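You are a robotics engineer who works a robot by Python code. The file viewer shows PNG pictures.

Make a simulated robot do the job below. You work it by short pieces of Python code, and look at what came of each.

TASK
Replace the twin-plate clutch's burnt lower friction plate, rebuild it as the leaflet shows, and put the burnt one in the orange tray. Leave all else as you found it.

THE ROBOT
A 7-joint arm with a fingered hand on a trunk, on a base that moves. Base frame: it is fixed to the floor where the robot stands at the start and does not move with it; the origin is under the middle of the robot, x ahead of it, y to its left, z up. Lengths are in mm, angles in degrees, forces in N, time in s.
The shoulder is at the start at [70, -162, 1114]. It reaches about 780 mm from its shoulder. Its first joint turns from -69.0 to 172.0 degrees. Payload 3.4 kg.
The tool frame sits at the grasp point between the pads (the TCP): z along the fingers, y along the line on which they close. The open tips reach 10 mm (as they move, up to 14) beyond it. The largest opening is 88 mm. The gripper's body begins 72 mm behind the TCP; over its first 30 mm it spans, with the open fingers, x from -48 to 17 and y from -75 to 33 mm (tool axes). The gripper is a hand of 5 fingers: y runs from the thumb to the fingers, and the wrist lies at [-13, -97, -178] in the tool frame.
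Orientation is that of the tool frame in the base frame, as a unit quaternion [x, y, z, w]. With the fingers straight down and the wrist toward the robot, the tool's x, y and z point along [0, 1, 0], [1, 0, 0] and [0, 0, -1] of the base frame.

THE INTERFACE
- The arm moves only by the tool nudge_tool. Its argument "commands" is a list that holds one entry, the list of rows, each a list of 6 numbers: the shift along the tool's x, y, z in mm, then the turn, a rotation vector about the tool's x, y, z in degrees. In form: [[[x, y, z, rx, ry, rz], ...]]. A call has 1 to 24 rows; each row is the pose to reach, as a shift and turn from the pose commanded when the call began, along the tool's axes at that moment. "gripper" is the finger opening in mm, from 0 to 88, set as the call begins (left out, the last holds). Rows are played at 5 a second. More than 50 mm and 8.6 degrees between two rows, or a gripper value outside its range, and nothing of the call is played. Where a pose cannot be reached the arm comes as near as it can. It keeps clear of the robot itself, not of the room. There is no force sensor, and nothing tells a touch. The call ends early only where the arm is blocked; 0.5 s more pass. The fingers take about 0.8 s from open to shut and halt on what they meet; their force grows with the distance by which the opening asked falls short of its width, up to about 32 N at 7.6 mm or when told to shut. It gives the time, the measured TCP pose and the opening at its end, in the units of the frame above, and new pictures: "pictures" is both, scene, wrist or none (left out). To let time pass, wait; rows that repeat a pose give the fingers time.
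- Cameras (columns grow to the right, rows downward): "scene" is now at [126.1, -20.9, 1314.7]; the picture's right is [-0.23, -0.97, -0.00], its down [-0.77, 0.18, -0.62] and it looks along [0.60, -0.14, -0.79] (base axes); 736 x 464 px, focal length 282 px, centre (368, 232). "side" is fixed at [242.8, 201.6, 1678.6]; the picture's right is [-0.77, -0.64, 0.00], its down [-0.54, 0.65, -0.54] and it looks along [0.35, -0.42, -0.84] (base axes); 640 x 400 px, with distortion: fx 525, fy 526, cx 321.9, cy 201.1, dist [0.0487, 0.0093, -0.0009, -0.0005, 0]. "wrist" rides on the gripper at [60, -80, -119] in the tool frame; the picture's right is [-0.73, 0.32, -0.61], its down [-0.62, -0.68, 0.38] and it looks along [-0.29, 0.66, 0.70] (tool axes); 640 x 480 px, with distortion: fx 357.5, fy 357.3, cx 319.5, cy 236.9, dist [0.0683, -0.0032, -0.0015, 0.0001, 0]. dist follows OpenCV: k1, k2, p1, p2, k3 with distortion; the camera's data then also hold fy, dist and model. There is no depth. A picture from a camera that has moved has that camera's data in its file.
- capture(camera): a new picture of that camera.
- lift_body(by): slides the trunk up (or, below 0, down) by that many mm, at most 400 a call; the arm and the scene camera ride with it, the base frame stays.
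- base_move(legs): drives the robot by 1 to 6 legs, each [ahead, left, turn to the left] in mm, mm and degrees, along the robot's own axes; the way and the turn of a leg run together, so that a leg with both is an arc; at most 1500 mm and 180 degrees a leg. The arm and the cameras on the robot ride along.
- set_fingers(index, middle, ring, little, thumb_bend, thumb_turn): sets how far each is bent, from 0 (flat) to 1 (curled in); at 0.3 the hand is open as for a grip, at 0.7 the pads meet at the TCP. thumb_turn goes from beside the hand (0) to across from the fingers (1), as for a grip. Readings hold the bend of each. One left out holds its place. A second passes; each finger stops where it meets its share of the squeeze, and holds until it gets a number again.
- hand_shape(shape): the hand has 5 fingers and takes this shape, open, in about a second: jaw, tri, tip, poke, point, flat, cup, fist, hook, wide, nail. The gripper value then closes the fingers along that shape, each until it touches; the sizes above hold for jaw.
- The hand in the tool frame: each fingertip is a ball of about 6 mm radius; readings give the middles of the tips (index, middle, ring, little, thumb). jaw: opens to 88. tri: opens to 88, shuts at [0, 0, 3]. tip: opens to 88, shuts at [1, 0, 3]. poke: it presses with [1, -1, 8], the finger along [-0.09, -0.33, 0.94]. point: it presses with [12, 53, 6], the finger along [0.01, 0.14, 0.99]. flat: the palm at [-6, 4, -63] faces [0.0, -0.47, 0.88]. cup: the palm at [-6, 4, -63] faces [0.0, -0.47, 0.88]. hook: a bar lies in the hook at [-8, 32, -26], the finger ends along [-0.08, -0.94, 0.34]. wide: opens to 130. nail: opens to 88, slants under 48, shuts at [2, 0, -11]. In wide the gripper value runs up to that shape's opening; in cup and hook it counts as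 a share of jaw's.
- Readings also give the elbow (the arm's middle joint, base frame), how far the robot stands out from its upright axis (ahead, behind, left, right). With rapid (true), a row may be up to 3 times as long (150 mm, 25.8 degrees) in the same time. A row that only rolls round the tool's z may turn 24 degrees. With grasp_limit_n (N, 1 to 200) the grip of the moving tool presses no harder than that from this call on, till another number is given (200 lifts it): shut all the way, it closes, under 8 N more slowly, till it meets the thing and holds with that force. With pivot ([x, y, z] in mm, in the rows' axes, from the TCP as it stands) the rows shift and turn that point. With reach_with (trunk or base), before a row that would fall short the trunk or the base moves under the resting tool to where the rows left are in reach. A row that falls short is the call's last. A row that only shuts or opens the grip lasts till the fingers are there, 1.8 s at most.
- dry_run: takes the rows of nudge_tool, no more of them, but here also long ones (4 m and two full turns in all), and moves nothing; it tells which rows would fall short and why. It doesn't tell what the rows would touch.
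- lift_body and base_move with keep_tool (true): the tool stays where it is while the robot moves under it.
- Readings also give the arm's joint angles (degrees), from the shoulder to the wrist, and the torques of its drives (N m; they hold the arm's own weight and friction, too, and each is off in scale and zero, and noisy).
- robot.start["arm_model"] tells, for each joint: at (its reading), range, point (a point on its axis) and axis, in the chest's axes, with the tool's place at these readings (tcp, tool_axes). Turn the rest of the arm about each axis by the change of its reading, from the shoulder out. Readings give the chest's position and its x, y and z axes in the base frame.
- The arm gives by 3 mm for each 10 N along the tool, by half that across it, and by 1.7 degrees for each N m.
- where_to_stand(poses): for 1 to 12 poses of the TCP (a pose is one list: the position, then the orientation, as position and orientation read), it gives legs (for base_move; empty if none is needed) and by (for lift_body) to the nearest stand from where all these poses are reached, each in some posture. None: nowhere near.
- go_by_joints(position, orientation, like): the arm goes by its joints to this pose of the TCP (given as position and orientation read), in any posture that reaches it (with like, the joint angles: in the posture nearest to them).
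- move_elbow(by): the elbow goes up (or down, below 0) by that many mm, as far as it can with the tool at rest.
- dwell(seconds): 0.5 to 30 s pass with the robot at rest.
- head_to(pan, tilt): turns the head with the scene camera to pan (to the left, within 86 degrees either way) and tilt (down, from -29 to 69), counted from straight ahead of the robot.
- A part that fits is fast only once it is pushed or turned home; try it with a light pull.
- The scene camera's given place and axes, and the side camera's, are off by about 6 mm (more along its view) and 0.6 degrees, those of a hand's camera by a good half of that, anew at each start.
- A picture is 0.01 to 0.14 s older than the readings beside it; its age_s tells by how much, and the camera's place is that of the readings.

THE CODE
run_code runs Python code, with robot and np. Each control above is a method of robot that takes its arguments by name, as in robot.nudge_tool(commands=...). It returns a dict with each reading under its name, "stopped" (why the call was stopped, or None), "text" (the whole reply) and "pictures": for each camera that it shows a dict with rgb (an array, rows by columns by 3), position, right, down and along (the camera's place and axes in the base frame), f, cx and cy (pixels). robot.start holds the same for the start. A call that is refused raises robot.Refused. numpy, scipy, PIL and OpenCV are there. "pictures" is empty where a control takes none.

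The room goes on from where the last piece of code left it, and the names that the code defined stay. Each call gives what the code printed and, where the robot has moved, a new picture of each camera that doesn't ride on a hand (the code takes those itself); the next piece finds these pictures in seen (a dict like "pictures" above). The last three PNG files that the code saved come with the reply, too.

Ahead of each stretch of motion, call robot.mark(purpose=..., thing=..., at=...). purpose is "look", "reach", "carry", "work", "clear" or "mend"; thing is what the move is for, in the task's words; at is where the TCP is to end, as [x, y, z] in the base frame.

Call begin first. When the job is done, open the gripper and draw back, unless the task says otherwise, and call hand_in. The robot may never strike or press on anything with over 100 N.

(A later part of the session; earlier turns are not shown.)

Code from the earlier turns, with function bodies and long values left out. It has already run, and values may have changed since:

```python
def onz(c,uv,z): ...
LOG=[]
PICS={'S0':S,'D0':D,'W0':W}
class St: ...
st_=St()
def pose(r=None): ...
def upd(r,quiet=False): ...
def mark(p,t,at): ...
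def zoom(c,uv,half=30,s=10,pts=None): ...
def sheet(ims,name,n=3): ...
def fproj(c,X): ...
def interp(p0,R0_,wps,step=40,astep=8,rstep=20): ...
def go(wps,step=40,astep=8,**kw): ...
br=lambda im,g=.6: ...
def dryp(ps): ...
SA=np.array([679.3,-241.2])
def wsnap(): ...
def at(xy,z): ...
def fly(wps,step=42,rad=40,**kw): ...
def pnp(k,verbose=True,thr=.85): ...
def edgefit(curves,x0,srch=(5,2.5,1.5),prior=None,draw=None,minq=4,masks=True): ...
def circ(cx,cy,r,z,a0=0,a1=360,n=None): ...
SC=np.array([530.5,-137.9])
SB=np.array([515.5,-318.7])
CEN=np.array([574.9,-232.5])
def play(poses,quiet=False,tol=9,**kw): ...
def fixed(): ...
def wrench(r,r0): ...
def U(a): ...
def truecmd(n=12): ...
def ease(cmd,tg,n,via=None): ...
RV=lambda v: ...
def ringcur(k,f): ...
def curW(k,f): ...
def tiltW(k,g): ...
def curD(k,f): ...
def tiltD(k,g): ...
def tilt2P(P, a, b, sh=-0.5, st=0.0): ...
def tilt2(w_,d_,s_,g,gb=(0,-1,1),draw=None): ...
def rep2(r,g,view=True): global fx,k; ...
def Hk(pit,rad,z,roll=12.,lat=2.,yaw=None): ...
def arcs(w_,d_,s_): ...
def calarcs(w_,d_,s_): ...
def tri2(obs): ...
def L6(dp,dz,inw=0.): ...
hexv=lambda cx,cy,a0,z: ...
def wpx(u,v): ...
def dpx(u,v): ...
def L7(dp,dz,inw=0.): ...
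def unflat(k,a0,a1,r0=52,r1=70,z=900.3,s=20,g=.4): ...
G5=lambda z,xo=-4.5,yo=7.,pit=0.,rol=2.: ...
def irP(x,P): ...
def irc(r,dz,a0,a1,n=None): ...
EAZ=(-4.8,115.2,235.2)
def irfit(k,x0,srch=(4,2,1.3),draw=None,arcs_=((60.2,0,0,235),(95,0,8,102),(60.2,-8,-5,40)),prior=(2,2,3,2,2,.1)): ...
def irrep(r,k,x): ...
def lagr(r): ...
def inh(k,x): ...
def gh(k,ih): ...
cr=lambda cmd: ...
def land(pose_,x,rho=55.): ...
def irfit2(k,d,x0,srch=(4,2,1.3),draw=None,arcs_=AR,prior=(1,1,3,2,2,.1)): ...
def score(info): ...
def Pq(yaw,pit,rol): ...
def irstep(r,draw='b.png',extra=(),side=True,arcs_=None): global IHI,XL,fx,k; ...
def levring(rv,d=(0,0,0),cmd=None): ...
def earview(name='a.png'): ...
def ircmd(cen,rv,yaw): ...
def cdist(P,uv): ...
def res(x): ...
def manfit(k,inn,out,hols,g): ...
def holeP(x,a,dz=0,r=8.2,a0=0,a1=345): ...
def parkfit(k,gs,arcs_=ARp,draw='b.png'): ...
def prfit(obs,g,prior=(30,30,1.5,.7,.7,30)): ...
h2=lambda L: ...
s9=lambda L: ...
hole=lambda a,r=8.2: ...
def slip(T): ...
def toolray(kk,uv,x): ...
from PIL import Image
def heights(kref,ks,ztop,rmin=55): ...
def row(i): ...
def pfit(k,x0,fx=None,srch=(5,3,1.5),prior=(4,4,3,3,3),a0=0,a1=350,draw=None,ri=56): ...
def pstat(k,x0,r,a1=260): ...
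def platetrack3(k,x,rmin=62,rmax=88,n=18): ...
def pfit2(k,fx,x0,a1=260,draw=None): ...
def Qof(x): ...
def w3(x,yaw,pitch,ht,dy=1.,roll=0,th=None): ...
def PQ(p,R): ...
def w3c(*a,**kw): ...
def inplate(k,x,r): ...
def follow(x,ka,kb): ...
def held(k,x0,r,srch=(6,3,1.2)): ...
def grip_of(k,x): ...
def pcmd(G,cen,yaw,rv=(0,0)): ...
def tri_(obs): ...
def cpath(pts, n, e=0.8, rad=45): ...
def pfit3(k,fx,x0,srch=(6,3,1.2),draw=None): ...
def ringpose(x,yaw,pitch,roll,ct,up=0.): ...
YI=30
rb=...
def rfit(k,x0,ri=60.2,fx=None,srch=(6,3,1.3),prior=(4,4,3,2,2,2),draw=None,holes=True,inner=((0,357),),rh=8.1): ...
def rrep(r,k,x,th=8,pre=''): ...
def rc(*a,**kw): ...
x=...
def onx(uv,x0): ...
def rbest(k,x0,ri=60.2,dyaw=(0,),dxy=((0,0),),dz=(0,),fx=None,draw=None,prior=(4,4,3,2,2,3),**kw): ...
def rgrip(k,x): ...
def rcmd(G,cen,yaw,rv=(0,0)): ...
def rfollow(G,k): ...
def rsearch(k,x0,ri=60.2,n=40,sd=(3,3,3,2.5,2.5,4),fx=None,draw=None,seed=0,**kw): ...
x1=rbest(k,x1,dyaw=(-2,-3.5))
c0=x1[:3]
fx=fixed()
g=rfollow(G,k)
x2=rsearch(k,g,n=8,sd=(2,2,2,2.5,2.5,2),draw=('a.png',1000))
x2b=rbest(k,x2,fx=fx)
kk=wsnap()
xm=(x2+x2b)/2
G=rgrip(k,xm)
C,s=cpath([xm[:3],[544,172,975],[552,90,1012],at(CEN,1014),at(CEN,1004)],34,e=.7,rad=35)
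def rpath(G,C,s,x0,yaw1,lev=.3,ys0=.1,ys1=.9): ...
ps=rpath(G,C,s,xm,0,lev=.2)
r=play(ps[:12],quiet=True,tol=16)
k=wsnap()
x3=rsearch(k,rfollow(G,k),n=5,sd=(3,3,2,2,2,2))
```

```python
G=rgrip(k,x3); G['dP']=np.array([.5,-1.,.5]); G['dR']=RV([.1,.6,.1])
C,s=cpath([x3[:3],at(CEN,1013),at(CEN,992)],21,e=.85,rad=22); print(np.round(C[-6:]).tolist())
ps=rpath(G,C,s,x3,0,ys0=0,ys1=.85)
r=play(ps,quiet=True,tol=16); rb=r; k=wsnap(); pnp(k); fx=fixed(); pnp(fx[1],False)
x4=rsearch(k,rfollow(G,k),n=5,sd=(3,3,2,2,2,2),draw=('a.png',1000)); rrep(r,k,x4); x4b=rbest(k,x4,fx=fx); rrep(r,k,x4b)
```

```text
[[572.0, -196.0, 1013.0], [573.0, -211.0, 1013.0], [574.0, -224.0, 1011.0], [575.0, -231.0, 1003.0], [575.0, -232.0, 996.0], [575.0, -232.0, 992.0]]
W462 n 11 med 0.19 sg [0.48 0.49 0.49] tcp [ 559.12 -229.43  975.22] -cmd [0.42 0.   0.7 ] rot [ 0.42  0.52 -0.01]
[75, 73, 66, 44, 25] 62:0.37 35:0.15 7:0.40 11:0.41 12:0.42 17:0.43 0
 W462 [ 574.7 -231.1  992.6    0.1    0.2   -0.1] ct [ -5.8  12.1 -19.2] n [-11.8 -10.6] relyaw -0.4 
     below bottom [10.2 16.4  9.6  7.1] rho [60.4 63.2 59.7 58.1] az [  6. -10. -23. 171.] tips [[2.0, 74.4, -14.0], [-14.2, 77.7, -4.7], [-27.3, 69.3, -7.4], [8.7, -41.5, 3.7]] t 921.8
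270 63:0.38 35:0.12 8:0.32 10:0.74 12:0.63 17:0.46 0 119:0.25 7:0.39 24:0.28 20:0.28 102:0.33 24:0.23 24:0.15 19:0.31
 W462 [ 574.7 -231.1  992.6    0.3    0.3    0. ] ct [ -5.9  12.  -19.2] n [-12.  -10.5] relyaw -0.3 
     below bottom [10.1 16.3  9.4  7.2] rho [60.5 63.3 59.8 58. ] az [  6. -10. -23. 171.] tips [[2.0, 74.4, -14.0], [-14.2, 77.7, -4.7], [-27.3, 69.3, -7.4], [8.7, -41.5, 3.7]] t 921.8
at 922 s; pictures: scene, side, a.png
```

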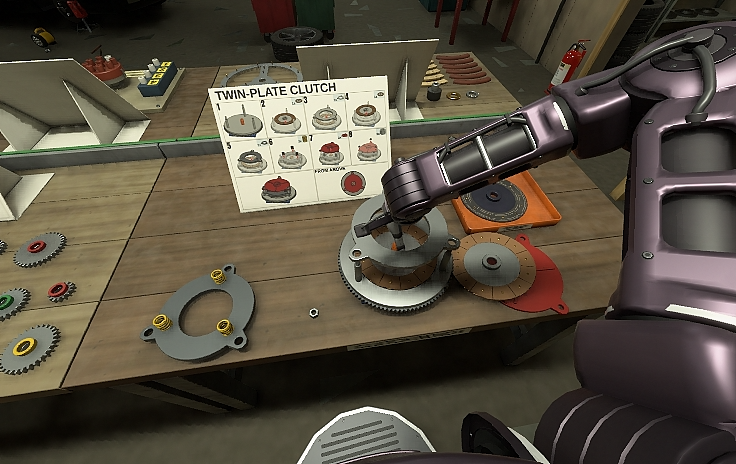

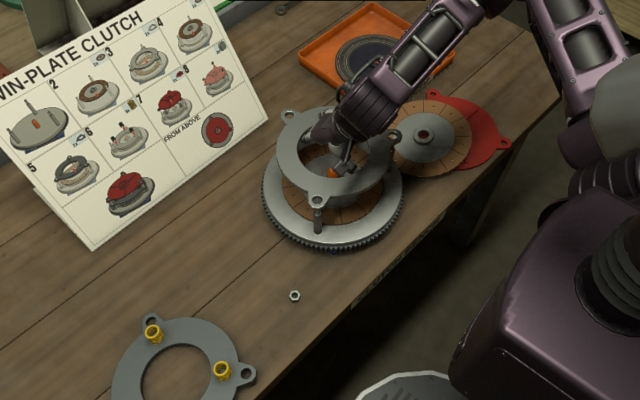

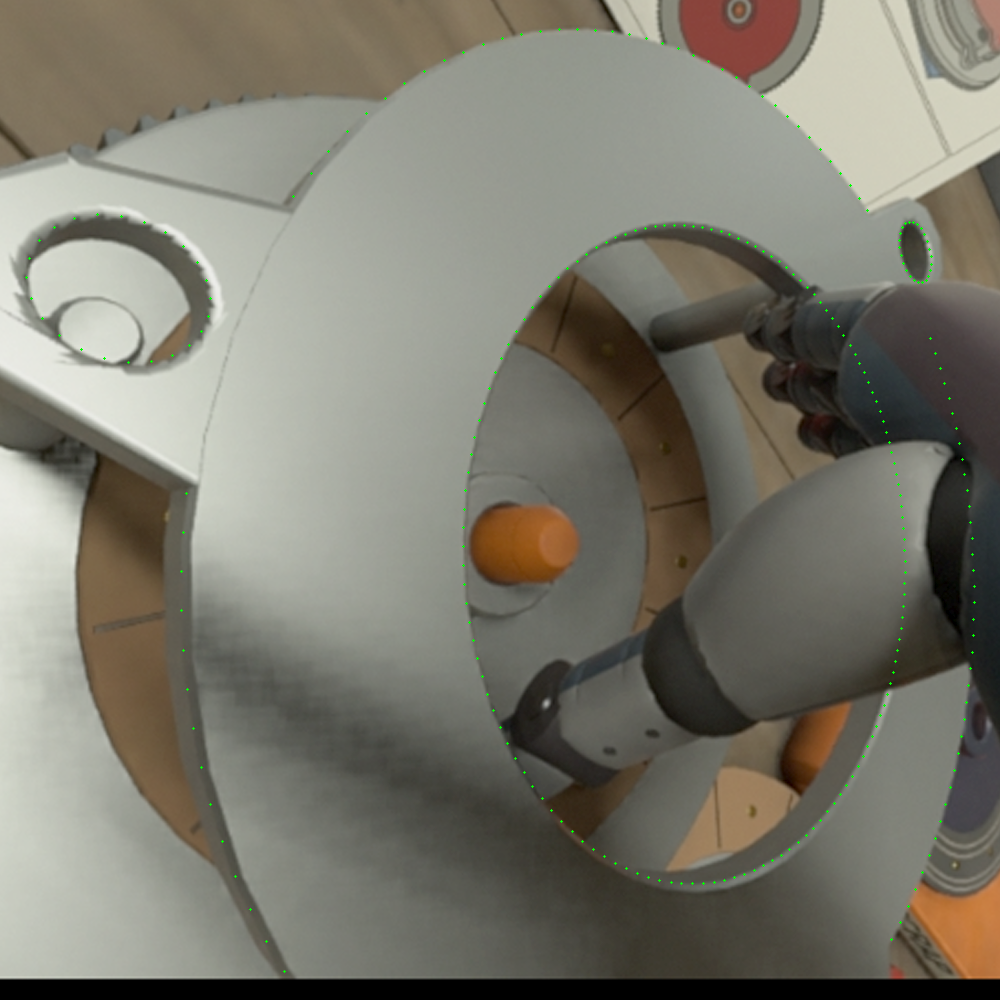

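```python
xm=(x4+x4b)/2; G=rgrip(k,xm); print(np.round(onz(PICS[k],fproj(PICS[k],at(SC,975.5)[None])[0],975.5),1))
C0=np.array([575.0,-232.6])
ps=[rcmd(G,at(C0,z_),0) for z_ in (990,986,982,978,974,971,969.5)]
r=play(ps,quiet=True,tol=12); k=wsnap(); pnp(k); fx=fixed(); pnp(fx[1],False)
x5=rbest(k,rfollow(G,k),fx=fx); rrep(r,k,x5); print(np.round(wrench(r,rb)[0][:3],1))
def holes(x,name='a.png',rs=5):
    t=[]; E=[irP(x,(105*U(a))[None])[0] for a in EAZ]; S3=[SA,SC,SB]
    print('hole - stud',[np.round(e_[:2]-s_[:2],1).tolist() for e_,s_ in zip(E,S3)])
    for cam,i,h,zf in ((PICS[k],0,28,10),(PICS[k],1,70,4),(PICS[fx[1]],0,14,20),(PICS[fx[1]],1,14,20),(PICS[fx[1]],2,14,20),(PICS[fx[0]],2,14,20)):
        P=np.vstack([circ(S3[i][0],S3[i][1],rs,E[i][2],0,330,12),circ(S3[i][0],S3[i][1],4.3,975.5,0,330,12)]); u=fproj(cam,at(S3[i],E[i][2]+3)[None])[0]; u=np.clip(u,h,np.array(cam['rgb'].shape[1::-1])-h)
        t.append(br(zoom(cam,u,h,zf,pts=fproj(cam,P)),.9))
    sheet(t,name,3)
holes(x5)
```

```text
[ 530.5 -137.9  975.5]
W463 n 9 med 0.31 sg [0.44 0.47 0.48] tcp [ 559.81 -231.25  951.11] -cmd [ 0.76 -0.26 -0.24] rot [ 0.09  0.72 -0.04]
250 61:0.31 33:0.09 7:0.39 9:0.67 15:0.25 13:0.32 0 114:0.29 17:0.40 24:0.35 19:0.27 100:0.45 18:0.09 24:0.39 18:0.50
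 W463 [ 575.4 -232.8  968.5   -0.3    0.2   -0. ] ct [ -5.9  12.  -19.2] n [-11.9 -10.6] relyaw -0.2 
     below bottom [10.2 16.3  9.4  5.5] rho [60.4 63.3 59.8 58.8] az [  6. -10. -23. 170.] tips [[2.0, 74.4, -14.0], [-14.2, 77.7, -4.7], [-27.3, 69.3, -7.4], [8.8, -42.5, 2.2]] t 923.6
[-0.4 -0.8  0.3]
hole - stud [[0.7, -0.5], [0.2, 0.1], [-0.1, -0.4]]
at 924 s; pictures: scene, side, a.png
```

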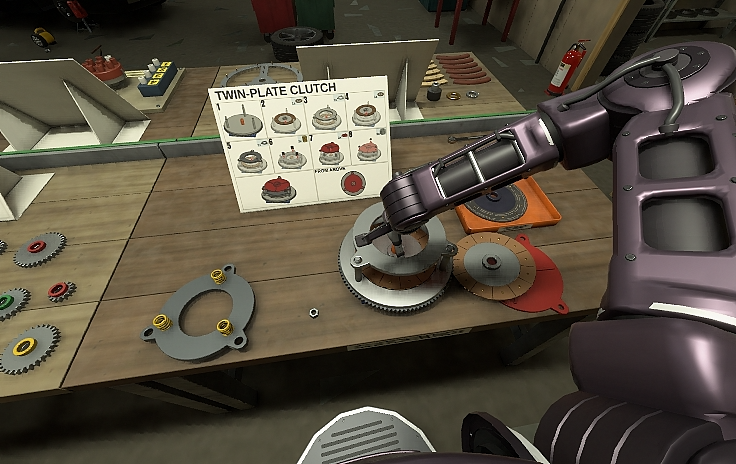

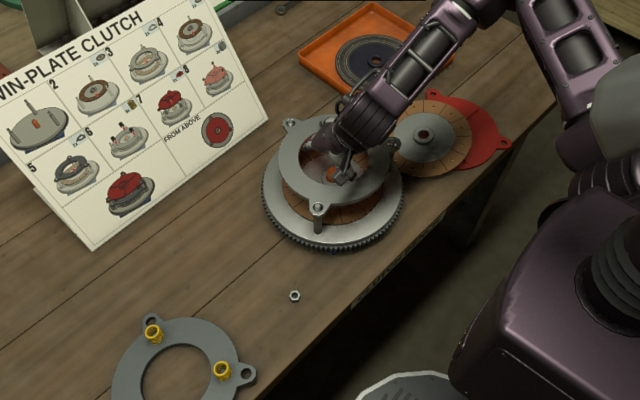

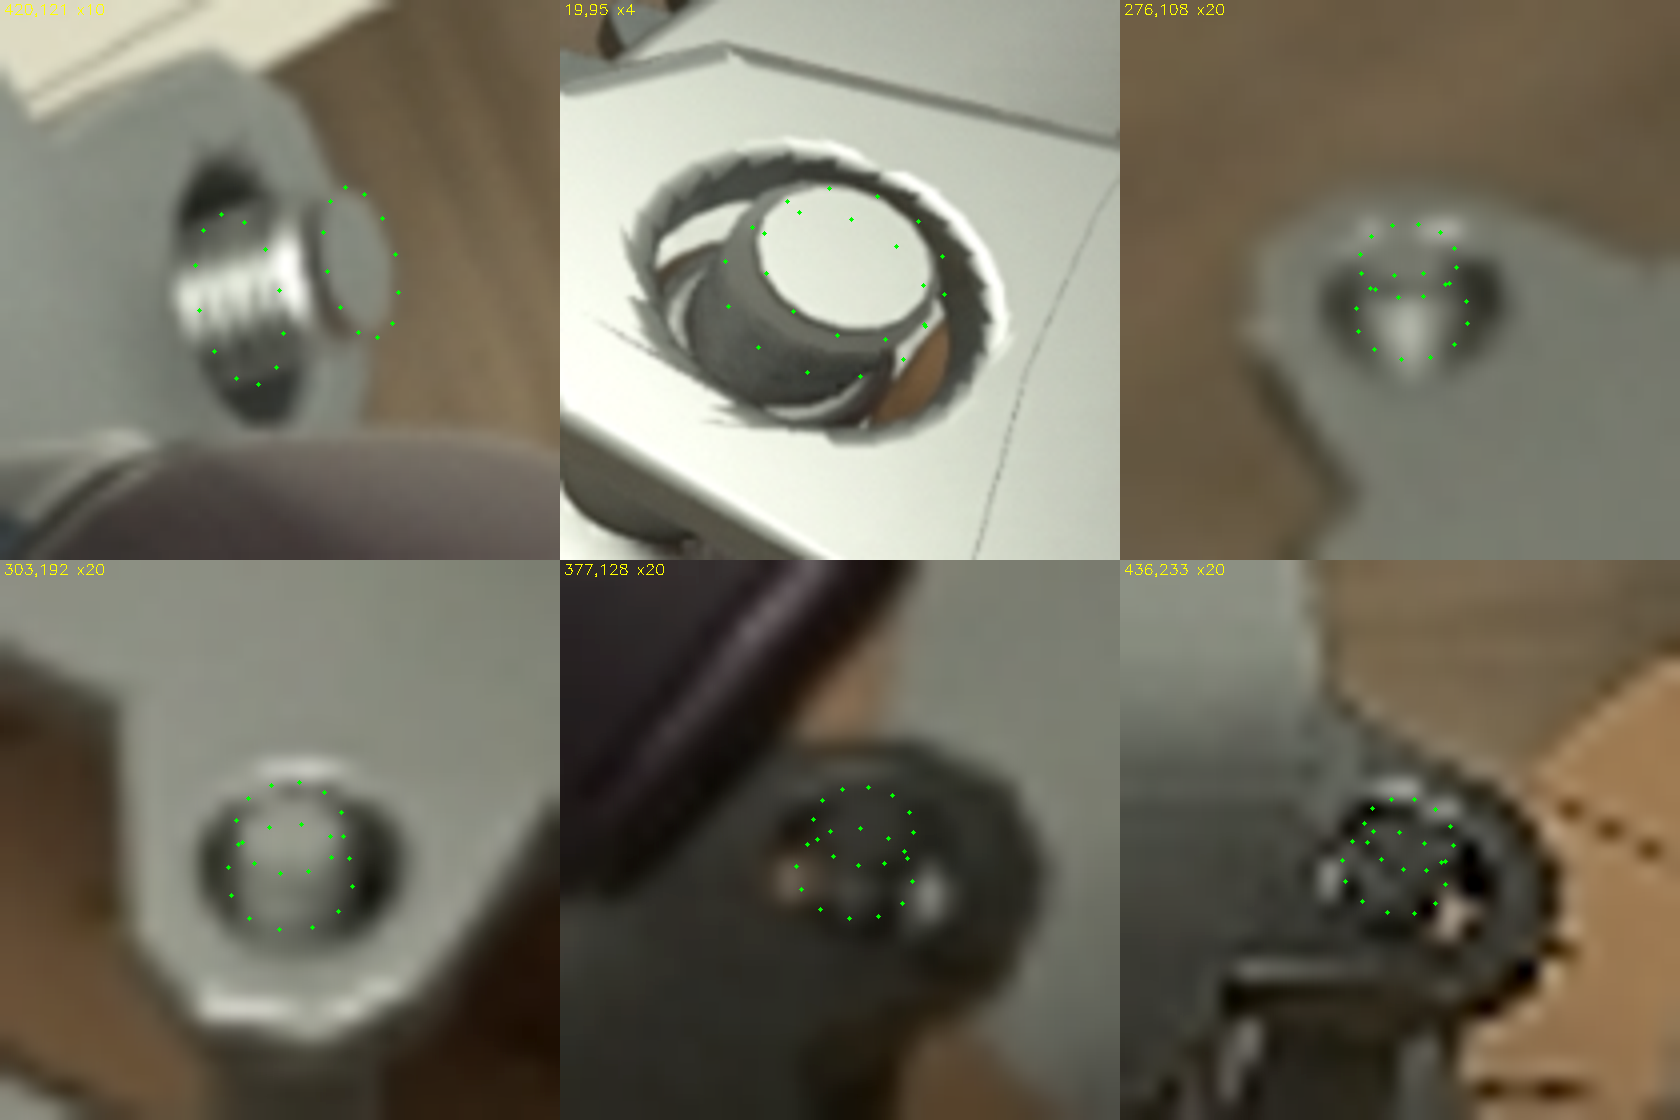

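```python
import inspect, linecache
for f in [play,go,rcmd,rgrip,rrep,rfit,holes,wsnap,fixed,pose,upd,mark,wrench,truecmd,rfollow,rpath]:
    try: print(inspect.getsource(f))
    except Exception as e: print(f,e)
```

```text
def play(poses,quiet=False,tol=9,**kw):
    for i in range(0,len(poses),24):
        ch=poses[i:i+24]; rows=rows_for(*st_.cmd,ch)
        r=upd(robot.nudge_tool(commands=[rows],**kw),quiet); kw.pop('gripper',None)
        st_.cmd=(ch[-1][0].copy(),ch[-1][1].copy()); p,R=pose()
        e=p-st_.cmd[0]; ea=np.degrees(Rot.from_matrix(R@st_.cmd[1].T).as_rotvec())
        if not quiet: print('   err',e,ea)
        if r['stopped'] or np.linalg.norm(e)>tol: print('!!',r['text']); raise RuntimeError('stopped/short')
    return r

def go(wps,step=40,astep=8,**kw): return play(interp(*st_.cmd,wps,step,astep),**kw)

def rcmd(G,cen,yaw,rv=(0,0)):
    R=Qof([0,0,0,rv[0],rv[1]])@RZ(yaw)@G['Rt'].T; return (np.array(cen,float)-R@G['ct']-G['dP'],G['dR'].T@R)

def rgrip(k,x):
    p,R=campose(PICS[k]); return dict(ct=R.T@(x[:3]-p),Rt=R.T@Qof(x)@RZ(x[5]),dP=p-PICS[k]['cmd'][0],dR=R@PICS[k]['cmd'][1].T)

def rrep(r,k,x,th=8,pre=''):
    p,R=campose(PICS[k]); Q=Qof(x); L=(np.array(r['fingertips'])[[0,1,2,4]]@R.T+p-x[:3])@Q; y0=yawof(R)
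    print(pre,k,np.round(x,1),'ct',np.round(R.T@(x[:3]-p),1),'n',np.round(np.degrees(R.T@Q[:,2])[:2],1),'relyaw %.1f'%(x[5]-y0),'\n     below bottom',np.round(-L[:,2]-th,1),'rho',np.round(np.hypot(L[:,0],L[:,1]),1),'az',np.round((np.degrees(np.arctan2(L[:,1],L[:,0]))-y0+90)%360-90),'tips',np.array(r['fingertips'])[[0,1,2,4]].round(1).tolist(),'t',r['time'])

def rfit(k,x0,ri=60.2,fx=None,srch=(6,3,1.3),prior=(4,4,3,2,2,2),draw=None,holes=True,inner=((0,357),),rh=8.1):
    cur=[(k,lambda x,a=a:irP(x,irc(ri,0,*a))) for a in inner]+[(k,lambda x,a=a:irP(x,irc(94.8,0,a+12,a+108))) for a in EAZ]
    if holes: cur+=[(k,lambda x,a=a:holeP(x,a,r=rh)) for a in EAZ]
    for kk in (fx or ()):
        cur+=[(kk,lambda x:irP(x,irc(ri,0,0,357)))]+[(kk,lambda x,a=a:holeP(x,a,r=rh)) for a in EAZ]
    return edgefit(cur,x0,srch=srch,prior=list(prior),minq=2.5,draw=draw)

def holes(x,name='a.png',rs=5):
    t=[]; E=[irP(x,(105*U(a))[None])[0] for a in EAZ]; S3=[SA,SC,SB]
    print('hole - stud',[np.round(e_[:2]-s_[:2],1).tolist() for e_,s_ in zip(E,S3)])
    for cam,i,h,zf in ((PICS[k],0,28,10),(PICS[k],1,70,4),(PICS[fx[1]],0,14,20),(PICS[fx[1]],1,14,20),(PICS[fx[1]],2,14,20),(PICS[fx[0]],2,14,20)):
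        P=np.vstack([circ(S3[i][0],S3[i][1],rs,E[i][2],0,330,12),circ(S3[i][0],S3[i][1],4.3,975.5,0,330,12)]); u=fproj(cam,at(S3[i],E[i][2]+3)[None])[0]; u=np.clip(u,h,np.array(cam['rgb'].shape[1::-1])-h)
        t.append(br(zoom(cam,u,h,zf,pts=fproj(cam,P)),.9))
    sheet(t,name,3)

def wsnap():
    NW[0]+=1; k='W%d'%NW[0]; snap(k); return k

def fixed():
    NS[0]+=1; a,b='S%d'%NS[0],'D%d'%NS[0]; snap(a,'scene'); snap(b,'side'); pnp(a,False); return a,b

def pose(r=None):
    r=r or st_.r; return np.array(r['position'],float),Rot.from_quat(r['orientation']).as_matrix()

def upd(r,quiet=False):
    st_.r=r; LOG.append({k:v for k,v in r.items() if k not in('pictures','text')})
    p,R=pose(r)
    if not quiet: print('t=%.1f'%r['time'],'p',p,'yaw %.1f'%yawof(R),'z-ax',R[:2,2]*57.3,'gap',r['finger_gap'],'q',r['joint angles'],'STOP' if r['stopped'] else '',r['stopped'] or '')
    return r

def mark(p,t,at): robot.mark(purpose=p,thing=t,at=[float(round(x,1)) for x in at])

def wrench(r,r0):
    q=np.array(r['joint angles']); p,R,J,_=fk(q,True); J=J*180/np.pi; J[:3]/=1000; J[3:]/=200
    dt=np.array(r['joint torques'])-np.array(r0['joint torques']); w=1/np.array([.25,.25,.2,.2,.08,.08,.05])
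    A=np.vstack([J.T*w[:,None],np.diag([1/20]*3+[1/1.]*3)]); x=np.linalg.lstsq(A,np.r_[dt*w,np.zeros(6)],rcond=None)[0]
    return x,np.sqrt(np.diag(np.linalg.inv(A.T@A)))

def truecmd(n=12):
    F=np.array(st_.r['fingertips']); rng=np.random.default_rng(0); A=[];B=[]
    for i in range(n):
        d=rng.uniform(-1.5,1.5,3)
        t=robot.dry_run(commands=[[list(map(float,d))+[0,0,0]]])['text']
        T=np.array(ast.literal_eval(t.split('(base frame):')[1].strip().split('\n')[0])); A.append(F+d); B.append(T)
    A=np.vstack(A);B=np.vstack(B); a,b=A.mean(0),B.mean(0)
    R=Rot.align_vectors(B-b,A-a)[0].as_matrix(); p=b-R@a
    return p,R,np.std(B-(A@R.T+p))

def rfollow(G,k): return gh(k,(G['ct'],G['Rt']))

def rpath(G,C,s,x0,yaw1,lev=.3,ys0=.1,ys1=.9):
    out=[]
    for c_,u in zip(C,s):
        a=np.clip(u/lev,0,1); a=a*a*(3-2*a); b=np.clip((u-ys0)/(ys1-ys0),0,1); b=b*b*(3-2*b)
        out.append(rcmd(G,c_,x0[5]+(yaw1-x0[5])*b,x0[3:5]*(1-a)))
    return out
at 924 s; pictures: none, as the robot has not moved
```

```python
k=wsnap(); fx=fixed()
print(st_.cmd[0], pose()[0], G['ct'], x5)
x=rfit(k,x5,fx=fx,draw='b.png')
print(x)
rrep(st_.r,k,x if not isinstance(x,tuple) else x[0])
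from PIL import Image
Image.fromarray(PICS[k]['rgb']).save('w.png'); Image.fromarray(PICS[fx[1]]['rgb']).save('d.png')
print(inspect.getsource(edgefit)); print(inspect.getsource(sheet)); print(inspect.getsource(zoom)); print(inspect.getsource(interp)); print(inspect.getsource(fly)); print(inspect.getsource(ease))
print(st_.r['text'])
```

```text
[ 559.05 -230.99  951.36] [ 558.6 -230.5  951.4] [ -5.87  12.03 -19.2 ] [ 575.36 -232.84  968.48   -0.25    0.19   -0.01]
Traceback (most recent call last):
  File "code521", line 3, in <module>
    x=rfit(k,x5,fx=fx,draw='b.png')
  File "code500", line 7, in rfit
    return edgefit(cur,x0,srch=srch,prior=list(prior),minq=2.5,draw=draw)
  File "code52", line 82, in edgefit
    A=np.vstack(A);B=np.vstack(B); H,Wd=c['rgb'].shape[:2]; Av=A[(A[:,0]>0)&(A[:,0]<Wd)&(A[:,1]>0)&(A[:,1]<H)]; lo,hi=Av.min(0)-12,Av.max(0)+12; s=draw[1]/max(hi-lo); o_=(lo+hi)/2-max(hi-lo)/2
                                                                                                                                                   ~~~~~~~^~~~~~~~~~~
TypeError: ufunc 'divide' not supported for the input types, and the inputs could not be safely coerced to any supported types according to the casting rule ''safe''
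at 924 s; pictures: none, as the robot has not moved
```

```python
x=rfit(k,x5,fx=fx)
print(x)
from PIL import Image
Image.fromarray(PICS[k]['rgb']).save('w.png'); Image.fromarray(PICS[fx[1]]['rgb']).save('d.png')
print(st_.r['text'])
```

```text
(array([ 574.92, -232.62,  968.71,    0.13,    0.25,    0.39]), '55:0.43 28:0.20 7:0.63 12:0.45 15:0.26 10:0.58 0 116:0.31 15:0.43 24:0.18 21:0.30 110:0.50 19:0.33 24:0.31 17:0.52')
time: 923.6
position: [558.6, -230.5, 951.4]
orientation: [0.69, 0.709, -0.143, 0.011]
finger_gap: 103.8
shape: fingers
bend: [0.06, 0.08, 0.12, 0.01, 0.32, 0.9]
fingertips: [[2.0, 74.4, -14.0], [-14.2, 77.7, -4.7], [-27.3, 69.3, -7.4], [-45.2, 64.1, -31.5], [8.8, -42.5, 2.2]]
joint angles: [108.2, 40.2, -132.2, 124.1, 54.1, -66.8, 89.4]
joint torques: [12.54, -1.97, 2.87, -1.05, -0.98, -0.68, 0.03]
elbow: [430.2, -411.5, 1288.2]
joints allow a turn about the tool's z of: [70.0, -140.0]
trunk travel left (down, up): [-714.0, 226.0]
robot x, y, heading: [115.7, -66.7, 0.1]
stands out: [528.0, 261.0, 261.0, 421.0]
chest position: [119.4, -70.8, 1226.8]
chest axes: [[1.0, 0.0004, -0.0021], [-0.0004, 1.0, 0.0021], [0.0021, -0.0021, 1.0]]
head pan, tilt: [-13.2, 52.0]
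at 924 s; pictures: w.png, d.png
```

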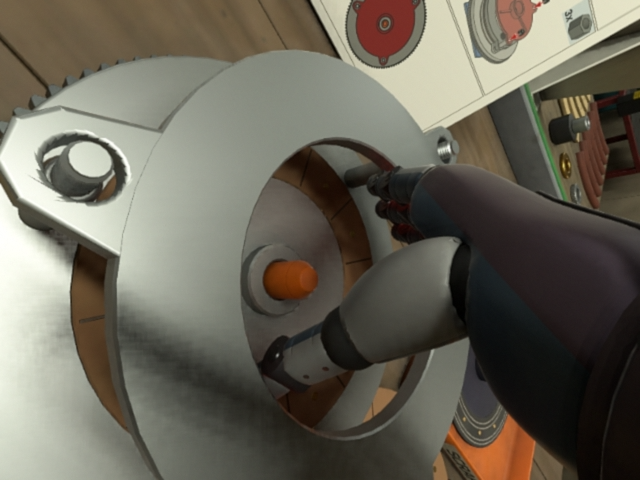

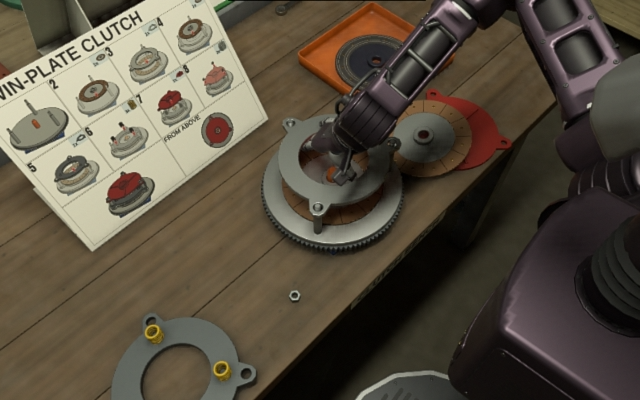

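```python
x5=x[0]; 
def stepz(G,C,zs,yaw=0,rv=(0,0),**kw): return play([rcmd(G,at(C,z),yaw,rv) for z in zs],**kw)
print(rcmd(G,at(C0,968.5),0)[0],st_.cmd[0])
mark('carry','intermediate ring',rcmd(G,at(C0,932),0)[0])
r=stepz(G,C0,[966,963,960,957,954,951.5,950])
print(wrench(r,rb)[0].round(1))
k=wsnap(); fx=fixed(); xg=rfollow(G,k); print(xg)
x6,inf=rfit(k,xg if len(xg)==6 else np.r_[xg,0],fx=fx,draw=('b.png',500)); print(inf); rrep(r,k,x6)
```

```text
[ 559.05 -230.99  950.36] [ 559.05 -230.99  951.36]
t=925.3 p [ 558.3 -231.6  932.8] yaw 0.3 z-ax [-10.5  -12.57] gap 103.9 q [103.2, 41.0, -130.1, 122.8, 50.7, -68.0, 89.3]  
   err [-0.75 -0.61  0.94] [-0.02  0.76  0.15]
[-3.9 -2.5  0.8  0.3 -0.7  0.1]
[ 575.49 -232.68  949.92   -0.38    0.15    0.02]
73:0.38 25:0.22 7:0.23 7:1.26 13:0.48 11:0.34 0 111:0.41 9:0.41 23:0.37 21:0.27 101:0.34 18:0.52 22:0.28 13:0.68
 W465 [ 575.3 -232.5  949.6   -1.2   -0.1    0.3] ct [ -5.6  11.8 -18.9] n [-11.  -10.9] relyaw 0.1 
     below bottom [10.4 16.5  9.8  5.3] rho [61.7 63.3 59.9 58.7] az [  6. -10. -23. 169.] tips [[2.0, 75.6, -13.9], [-14.2, 77.7, -4.7], [-27.3, 69.3, -7.4], [9.9, -42.2, 2.4]] t 925.3
at 925 s; pictures: scene, side, b.png
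```

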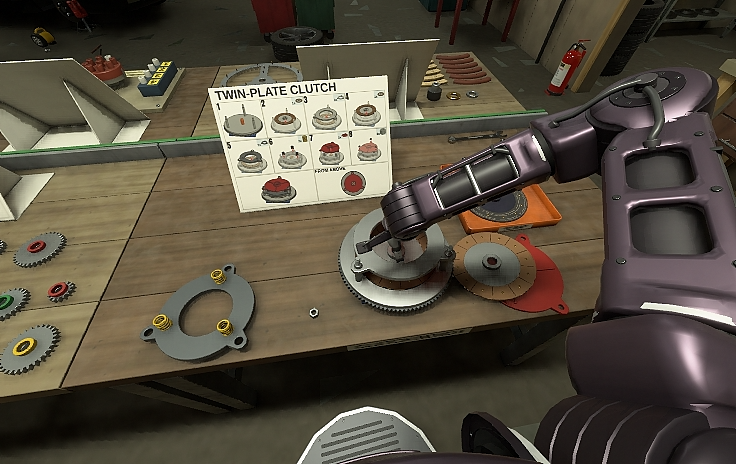

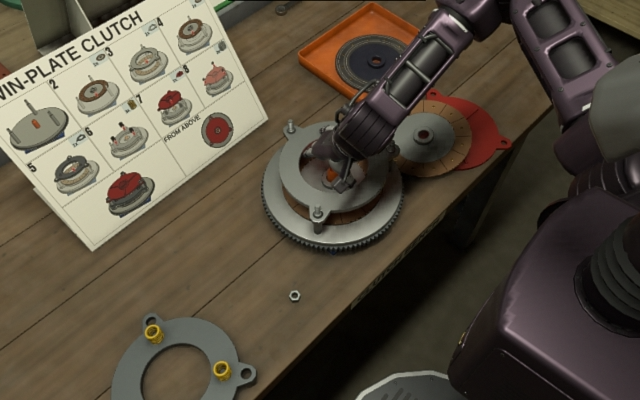

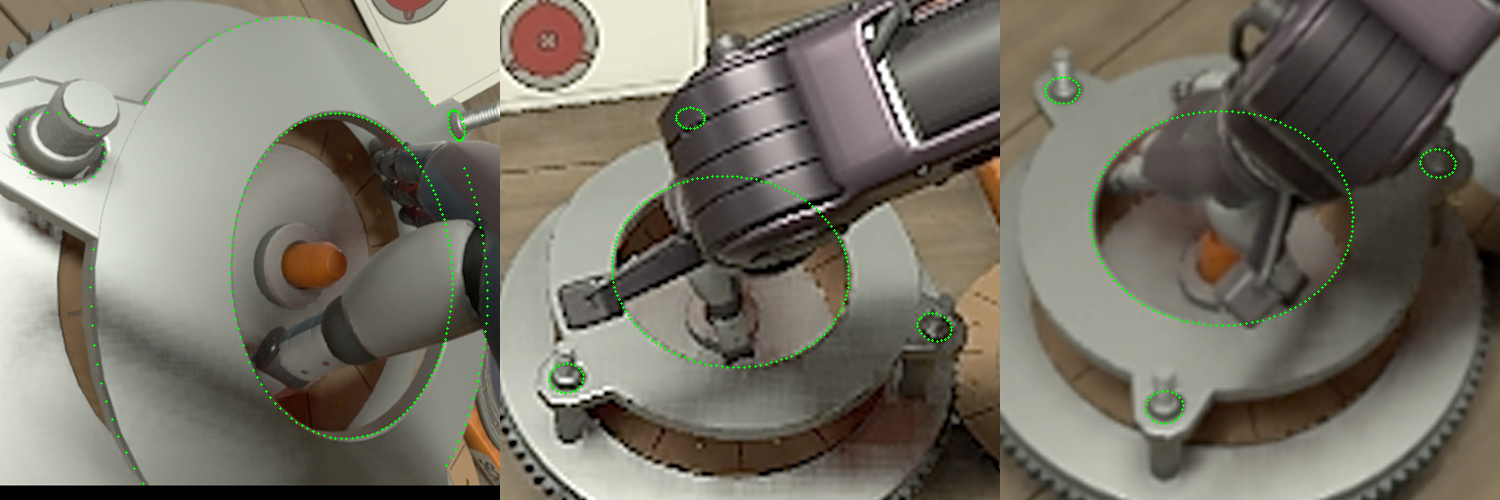

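```python
last=None
for l in LOG[-140:]:
    key=(l.get('shape'),round(l['finger_gap']/4))
    if key!=last: print(l['time'],l.get('shape'),l['finger_gap'],l.get('bend'),np.array(l['fingertips']).round().astype(int).tolist())
    last=key
print('---')
seen_=set()
for l in LOG:
    key=(l.get('shape'),round(l['finger_gap']/10))
    if l.get('shape') in('tri','jaw','tip','wide') and key not in seen_: seen_.add(key); print(l['time'],l.get('shape'),l['finger_gap'],l.get('bend'),np.array(l['fingertips']).round().astype(int).tolist())
```

```text
4.1 [0.05, 0.07, 0.07, 0.01, 0.34, 1.0] [[7, 76, -15], [-20, 80, -9], [-29, 76, -14], [-45, 63, -31], [-2, -31, 5]]
750.5 fingers 84.1 [0.05, 0.01, 0.0, 0.02, 0.32, 0.94] [[9, 77, -16], [-15, 88, -16], [-26, 83, -23], [-45, 63, -31], [16, -21, 5]]
756.5 fingers 86.3 [0.05, 0.05, 0.08, 0.01, 0.05, 1.0] [[9, 77, -16], [-8, 83, -9], [-22, 73, -14], [-44, 64, -31], [5, -22, 4]]
760.2 poke 0.0 [0.69, 0.9, 0.92, 0.92, 1.0, 0.91] [[1, 3, 3], [-8, -3, -36], [-22, -6, -42], [-31, -7, -47], [11, 1, -33]]
767.5 nail 78.7 [0.32, 0.92, 0.95, 0.96, 0.33, 0.98] [[1, 48, 3], [-8, -3, -39], [-21, -6, -46], [-31, -7, -52], [0, -47, 2]]
770.0 nail 27.9 [0.68, 0.93, 0.95, 0.96, 0.5, 1.0] [[3, 20, -10], [-8, -3, -39], [-21, -6, -47], [-31, -7, -52], [0, -20, -12]]
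773.2 nail 11.9 [0.73, 0.98, 0.99, 1.0, 0.5, 1.0] [[2, 10, -11], [-8, -3, -46], [-21, -6, -51], [-30, -7, -56], [1, -15, -11]]
779.0 nail 27.2 [0.69, 0.93, 0.95, 0.97, 0.5, 1.0] [[1, 19, -10], [-8, -3, -40], [-20, -6, -46], [-31, -6, -52], [1, -20, -11]]
782.3 tri 78.6 [0.32, 0.35, 0.95, 0.97, 0.36, 0.98] [[6, 46, 3], [-8, 44, 4], [-20, -6, -46], [-31, -6, -52], [0, -50, 1]]
783.8 tri 47.6 [0.48, 0.47, 0.95, 0.97, 0.48, 1.0] [[7, 29, 4], [-8, 31, 3], [-20, -6, -46], [-30, -6, -53], [0, -28, 4]]
787.4 tri 33.7 [0.54, 0.56, 0.99, 1.0, 0.55, 1.0] [[7, 23, 3], [-7, 22, 3], [-20, -6, -52], [-30, -6, -57], [0, -23, 2]]
788.9 tri 25.8 [0.6, 0.57, 1.0, 1.0, 0.59, 1.0] [[6, 18, 2], [-7, 20, 4], [-21, -4, -54], [-31, -5, -57], [1, -13, 1]]
790.7 tri 46.6 [0.47, 0.48, 0.96, 0.98, 0.55, 1.0] [[8, 31, 4], [-8, 30, 4], [-20, -6, -48], [-31, -7, -54], [-1, -31, 2]]
793.9 tri 32.1 [0.56, 0.57, 1.0, 1.0, 0.55, 1.0] [[8, 21, 3], [-7, 19, 3], [-21, -7, -52], [-30, -7, -57], [0, -25, 2]]
797.5 tri 0.1 [0.71, 0.71, 0.96, 0.97, 0.7, 1.0] [[7, 3, 3], [-8, 2, 3], [-21, -6, -48], [-30, -6, -53], [0, -3, 2]]
799.3 tri 46.6 [0.49, 0.48, 0.95, 0.96, 0.5, 1.0] [[8, 29, 4], [-7, 30, 3], [-20, -6, -46], [-31, -8, -52], [-1, -31, 2]]
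801.0 tri 29.8 [0.55, 0.56, 0.99, 1.0, 0.55, 1.0] [[9, 22, 3], [-8, 22, 3], [-21, -7, -52], [-30, -7, -57], [0, -22, 1]]
806.9 tri 22.3 [0.65, 0.65, 1.0, 1.0, 0.61, 1.0] [[6, 13, 2], [-7, 14, 1], [-21, -3, -55], [-31, -5, -60], [0, -8, -1]]
809.2 tri 46.8 [0.48, 0.48, 0.95, 0.96, 0.49, 1.0] [[8, 30, 4], [-7, 29, 4], [-20, -5, -47], [-31, -8, -52], [0, -31, 2]]
812.5 tri 32.5 [0.57, 0.58, 0.99, 1.0, 0.55, 1.0] [[7, 20, 4], [-7, 20, 3], [-20, -6, -52], [-29, -7, -57], [-1, -27, 2]]
814.0 tri 21.9 [0.68, 0.65, 1.0, 1.0, 0.58, 1.0] [[7, 11, 2], [-8, 13, 2], [-21, -4, -54], [-31, -4, -59], [0, -15, 2]]
816.7 tri 82.8 [0.3, 0.3, 0.95, 0.96, 0.33, 0.98] [[6, 49, 2], [-6, 50, 3], [-21, -7, -47], [-31, -7, -52], [0, -50, 1]]
822.0 tri 82.0 [0.3, 0.3, 0.95, 0.96, 0.34, 0.97] [[6, 49, 2], [-6, 50, 3], [-21, -7, -47], [-31, -7, -52], [1, -50, 1]]
823.7 tri 75.7 [0.36, 0.35, 1.0, 1.0, 0.39, 0.97] [[8, 43, 4], [-7, 45, 3], [-20, -6, -54], [-30, -7, -58], [2, -44, 2]]
836.7 tri 85.8 [0.31, 0.31, 0.95, 0.96, 0.31, 0.97] [[7, 48, 3], [-7, 49, 4], [-21, -6, -47], [-31, -6, -52], [0, -49, 2]]
848.5 tri 74.5 [0.37, 0.35, 0.98, 0.99, 0.36, 0.98] [[7, 42, 3], [-8, 44, 3], [-21, -7, -50], [-30, -7, -55], [-1, -43, 3]]
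850.2 tri 80.1 [0.3, 0.31, 0.95, 0.96, 0.36, 0.98] [[7, 49, 2], [-9, 50, 2], [-21, -6, -47], [-31, -7, -52], [0, -51, 2]]
853.7 tri 46.8 [0.47, 0.48, 0.95, 0.97, 0.5, 1.0] [[8, 30, 4], [-8, 30, 3], [-21, -6, -47], [-30, -7, -52], [1, -28, 3]]
856.6 tri 34.7 [0.56, 0.56, 0.96, 0.96, 0.51, 1.0] [[8, 21, 4], [-7, 21, 4], [-21, -6, -47], [-30, -7, -52], [-1, -27, 2]]
857.5 tri 27.4 [0.57, 0.58, 1.0, 1.0, 0.55, 1.0] [[7, 20, 4], [-8, 18, 3], [-20, -6, -53], [-30, -7, -56], [-1, -25, 2]]
862.5 tri 49.6 [0.49, 0.49, 0.95, 0.97, 0.46, 0.99] [[7, 28, 4], [-8, 30, 3], [-21, -6, -47], [-30, -7, -52], [-1, -31, 4]]
863.9 tri 81.7 [0.31, 0.3, 0.95, 0.96, 0.34, 0.97] [[7, 48, 3], [-9, 50, 3], [-21, -6, -47], [-30, -7, -52], [-1, -50, 1]]
871.3 tri 77.7 [0.33, 0.35, 1.0, 1.0, 0.4, 0.98] [[7, 46, 4], [-8, 45, 4], [-21, -6, -52], [-30, -7, -57], [0, -43, 3]]
873.0 tri 78.3 [0.33, 0.35, 1.0, 1.0, 0.39, 0.98] [[8, 46, 4], [-8, 44, 4], [-21, -4, -55], [-31, -5, -60], [0, -43, 3]]
877.8 tri 77.0 [0.34, 0.35, 1.0, 1.0, 0.41, 0.98] [[7, 44, 4], [-7, 44, 4], [-21, -3, -56], [-31, -5, -60], [0, -44, 2]]
887.7 tri 86.8 [0.31, 0.3, 0.96, 0.97, 0.3, 0.97] [[7, 50, 2], [-8, 51, 4], [-22, -4, -48], [-31, -8, -54], [0, -49, 1]]
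892.3 fingers 81.7 [0.21, 0.22, 0.7, 0.72, 0.48, 0.98] [[6, 60, -2], [-10, 61, 1], [-22, 17, -14], [-34, 13, -25], [0, -35, 2]]
894.6 fingers 82.1 [0.21, 0.22, 0.25, 0.01, 0.37, 0.99] [[6, 60, -2], [-10, 61, 1], [-24, 57, -1], [-45, 63, -29], [0, -37, 2]]
896.8 fingers 81.4 [0.21, 0.22, 0.25, 0.01, 0.33, 1.0] [[6, 60, -2], [-10, 61, 2], [-24, 57, -1], [-45, 64, -32], [0, -36, 2]]
898.5 fingers 95.9 [0.17, 0.22, 0.22, 0.01, 0.32, 0.88] [[7, 64, -5], [-12, 62, 1], [-23, 59, -3], [-45, 64, -32], [14, -47, 2]]
900.4 fingers 92.1 [0.15, 0.18, 0.21, 0.01, 0.33, 0.92] [[5, 66, -8], [-7, 67, 0], [-26, 60, -3], [-45, 64, -32], [14, -39, 3]]
903.0 fingers 94.3 [0.16, 0.18, 0.21, 0.01, 0.33, 1.0] [[8, 65, -6], [-4, 66, 0], [-26, 61, -4], [-45, 64, -32], [-9, -43, 1]]
907.6 fingers 92.5 [0.17, 0.23, 0.25, 0.01, 0.32, 0.83] [[7, 64, -5], [-10, 60, 2], [-22, 56, -3], [-45, 64, -32], [27, -41, 2]]
909.1 fingers 89.3 [0.17, 0.23, 0.29, 0.01, 0.32, 0.66] [[7, 64, -5], [-14, 61, 1], [-26, 51, -2], [-45, 64, -32], [43, -33, -3]]
910.8 fingers 98.5 [0.05, 0.07, 0.12, 0.01, 0.33, 0.85] [[10, 74, -14], [-3, 78, -5], [-16, 69, -8], [-45, 64, -32], [31, -36, 0]]
913.7 fingers 102.6 [0.06, 0.08, 0.12, 0.01, 0.32, 0.9] [[2, 74, -14], [-14, 77, -4], [-27, 69, -7], [-45, 64, -32], [9, -42, 4]]
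---
1.6 jaw 87.6 [0.3, 0.3, 0.3, 0.3, 0.3, 0.97] [[5, 49, 2], [-9, 50, 3], [-23, 50, 0], [-37, 48, -16], [0, -50, 2]]
8.2 tri 86.3 [0.31, 0.3, 0.93, 0.92, 0.3, 0.97] [[7, 49, 2], [-7, 50, 3], [-21, -7, -44], [-31, -7, -47], [0, -50, 2]]
11.1 tri 29.2 [0.55, 0.55, 0.95, 0.96, 0.57, 1.0] [[7, 21, 4], [-7, 21, 2], [-20, -5, -46], [-30, -6, -52], [0, -22, 3]]
13.5 tri 0.9 [0.69, 0.66, 0.95, 0.96, 0.69, 1.0] [[8, 4, 4], [-6, 10, 4], [-21, -6, -47], [-30, -6, -52], [0, -8, 3]]
17.2 tri 24.3 [0.61, 0.59, 0.96, 0.97, 0.6, 1.0] [[7, 16, 3], [-8, 18, 3], [-21, -6, -48], [-31, -6, -52], [1, -15, 2]]
18.9 tri 7.8 [0.69, 0.69, 0.99, 1.0, 0.64, 1.0] [[6, 5, 4], [-8, 7, 3], [-21, -6, -51], [-31, -6, -57], [-1, -12, 2]]
219.8 tri 75.4 [0.36, 0.36, 0.95, 0.96, 0.37, 0.98] [[8, 44, 3], [-6, 44, 3], [-20, -6, -46], [-31, -8, -52], [0, -44, 2]]
223.7 tri 44.8 [0.48, 0.49, 0.97, 0.98, 0.51, 1.0] [[8, 30, 4], [-8, 28, 3], [-21, -6, -48], [-30, -8, -54], [-1, -28, 4]]
224.7 tri 46.8 [0.48, 0.49, 1.0, 1.0, 0.48, 1.0] [[8, 30, 3], [-7, 29, 3], [-21, -4, -53], [-31, -5, -59], [0, -31, 3]]
235.3 tri 68.6 [0.38, 0.38, 0.95, 0.96, 0.39, 0.99] [[7, 41, 3], [-8, 41, 2], [-21, -6, -46], [-31, -7, -51], [0, -42, 2]]
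244.0 tri 63.4 [0.41, 0.42, 0.95, 0.96, 0.42, 0.99] [[8, 37, 4], [-7, 37, 3], [-21, -5, -46], [-31, -7, -51], [0, -38, 4]]
277.2 jaw 85.0 [0.32, 0.3, 0.35, 0.4, 0.33, 0.98] [[5, 49, 2], [-8, 50, 3], [-24, 45, 2], [-36, 40, -12], [0, -50, 1]]
278.8 jaw 65.8 [0.41, 0.41, 0.41, 0.44, 0.4, 0.99] [[5, 38, 4], [-10, 38, 3], [-24, 38, 0], [-37, 38, -12], [0, -40, 3]]
281.0 jaw 33.7 [0.53, 0.53, 0.49, 0.59, 0.55, 1.0] [[5, 25, 3], [-10, 25, 3], [-24, 28, 0], [-36, 19, -10], [0, -24, 3]]
290.1 jaw 59.9 [0.43, 0.42, 0.43, 0.44, 0.44, 0.99] [[6, 36, 4], [-8, 36, 4], [-23, 36, 0], [-36, 37, -11], [0, -36, 2]]
295.2 tip 77.0 [0.32, 0.91, 0.92, 0.92, 0.34, 0.98] [[0, 49, 2], [-8, -4, -36], [-21, -6, -40], [-30, -8, -47], [0, -49, 0]]
299.4 tip 29.4 [0.57, 0.93, 0.95, 0.96, 0.57, 1.0] [[0, 19, 3], [-7, -4, -40], [-21, -6, -46], [-30, -7, -52], [-1, -21, 1]]
301.6 tip 14.9 [0.64, 0.96, 0.97, 0.99, 0.63, 1.0] [[0, 11, 3], [-8, -3, -43], [-21, -6, -49], [-30, -7, -56], [0, -12, 2]]
316.9 tip 22.1 [0.59, 0.94, 0.96, 0.98, 0.6, 1.0] [[0, 17, 4], [-7, -3, -41], [-20, -6, -49], [-32, -6, -54], [1, -18, 2]]
at 925 s; pictures: none, as the robot has not moved
```

```python
G=rgrip(k,x6)
r=stepz(G,C0,[947.5,944,940.5,937,934,932.5,932])
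print(wrench(r,rb)[0].round(1))
k=wsnap(); fx=fixed(); xg=rfollow(G,k); print(xg)
x7,inf=rfit(k,xg,fx=fx,draw=('b.png',500)); print(inf); rrep(r,k,x7)
```

```text
t=926.9 p [ 558.6 -229.   915. ] yaw 0.1 z-ax [-10.64 -11.19] gap 104.0 q [100.0, 41.1, -130.0, 121.5, 47.9, -66.5, 90.8]  
   err [-0.17  1.64  0.72] [0.1  0.69 0.03]
[-4.8 -2.2  1.8  0.6 -0.8  0.2]
[ 574.56 -232.25  931.3     0.2    -0.09   -0.03]
73:0.35 23:0.69 2:1.07 11:0.15 11:0.17 11:0.35 0 111:0.28 8:0.71 23:0.19 20:0.31 104:0.23 19:0.30 22:0.32 17:0.26
 W466 [ 575.1 -232.5  931.5   -0.7   -0.     0.2] ct [ -5.9  12.3 -19.1] n [-10.1 -10.8] relyaw 0.1 
     below bottom [10.3 16.8 10.3  5.8] rho [61.3 62.8 59.2 59.4] az [  7. -10. -23. 170.] tips [[2.0, 75.6, -13.9], [-14.2, 77.7, -4.7], [-27.3, 69.3, -7.4], [9.2, -42.5, 3.0]] t 926.9
at 927 s; pictures: scene, side, b.png
```

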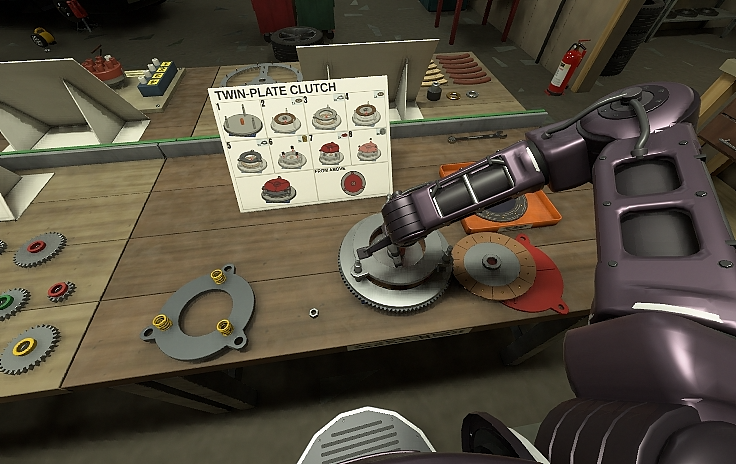

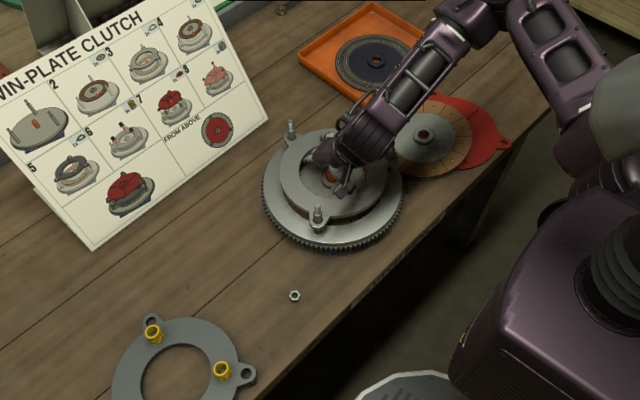

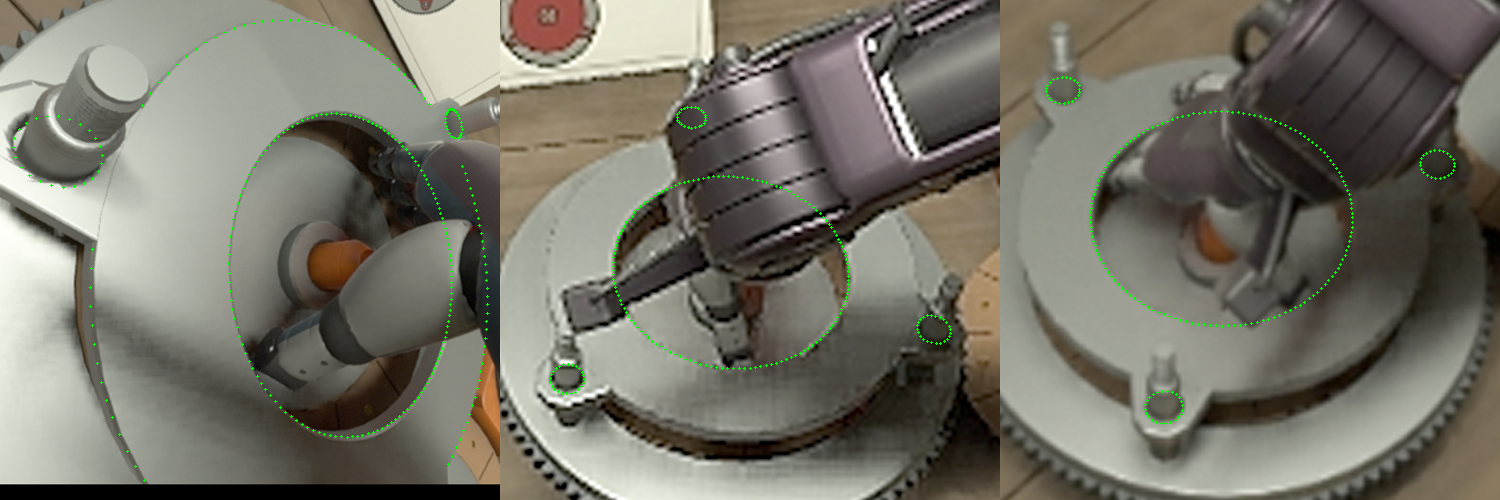

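```python
p0,R0=st_.cmd
mark('clear','intermediate ring',p0+[3,0,6])
r=play([(p0+d,R0) for d in ([1.5,0,1.5],[3,0,3.5],[3,0,5],[3,0,6])],gripper=60)
print(r['shape'],r['bend'],r['fingertips'],wrench(r,rb)[0].round(1))
k=wsnap(); fx=fixed()
x8,inf=rfit(k,np.array([575,-232.5,906.7,0,0,0]),fx=fx,draw=('b.png',500)); print(x8,inf)
Image.fromarray(PICS[k]['rgb']).save('w.png')
```

```text
t=928.2 p [ 563.3 -229.8  922.8] yaw 0.1 z-ax [-10.17 -11.18] gap 47.6 q [100.9, 41.3, -129.5, 121.3, 48.6, -66.6, 90.0]  
   err [1.53 0.84 2.52] [ 0.11  0.19 -0.01]
tri [0.47, 0.48, 0.96, 0.97, 0.47, 1.0] [[7.0, 31.3, 3.7], [-8.1, 31.0, 2.6], [-20.7, -6.0, -47.9], [-30.0, -6.7, -53.3], [0.9, -25.7, 2.4]] [-4.9 -3.3 -8.7  0.7 -0.3  0.3]
[ 575.26 -232.28  906.57   -0.82   -0.41    0.06] 56:0.44 19:0.27 6:0.61 3:0.49 10:0.22 11:0.30 1:0.75 117:0.31 8:0.71 21:0.38 19:0.16 96:0.24 20:0.23 17:0.64 19:0.36
at 928 s; pictures: scene, side, b.png, w.png
```

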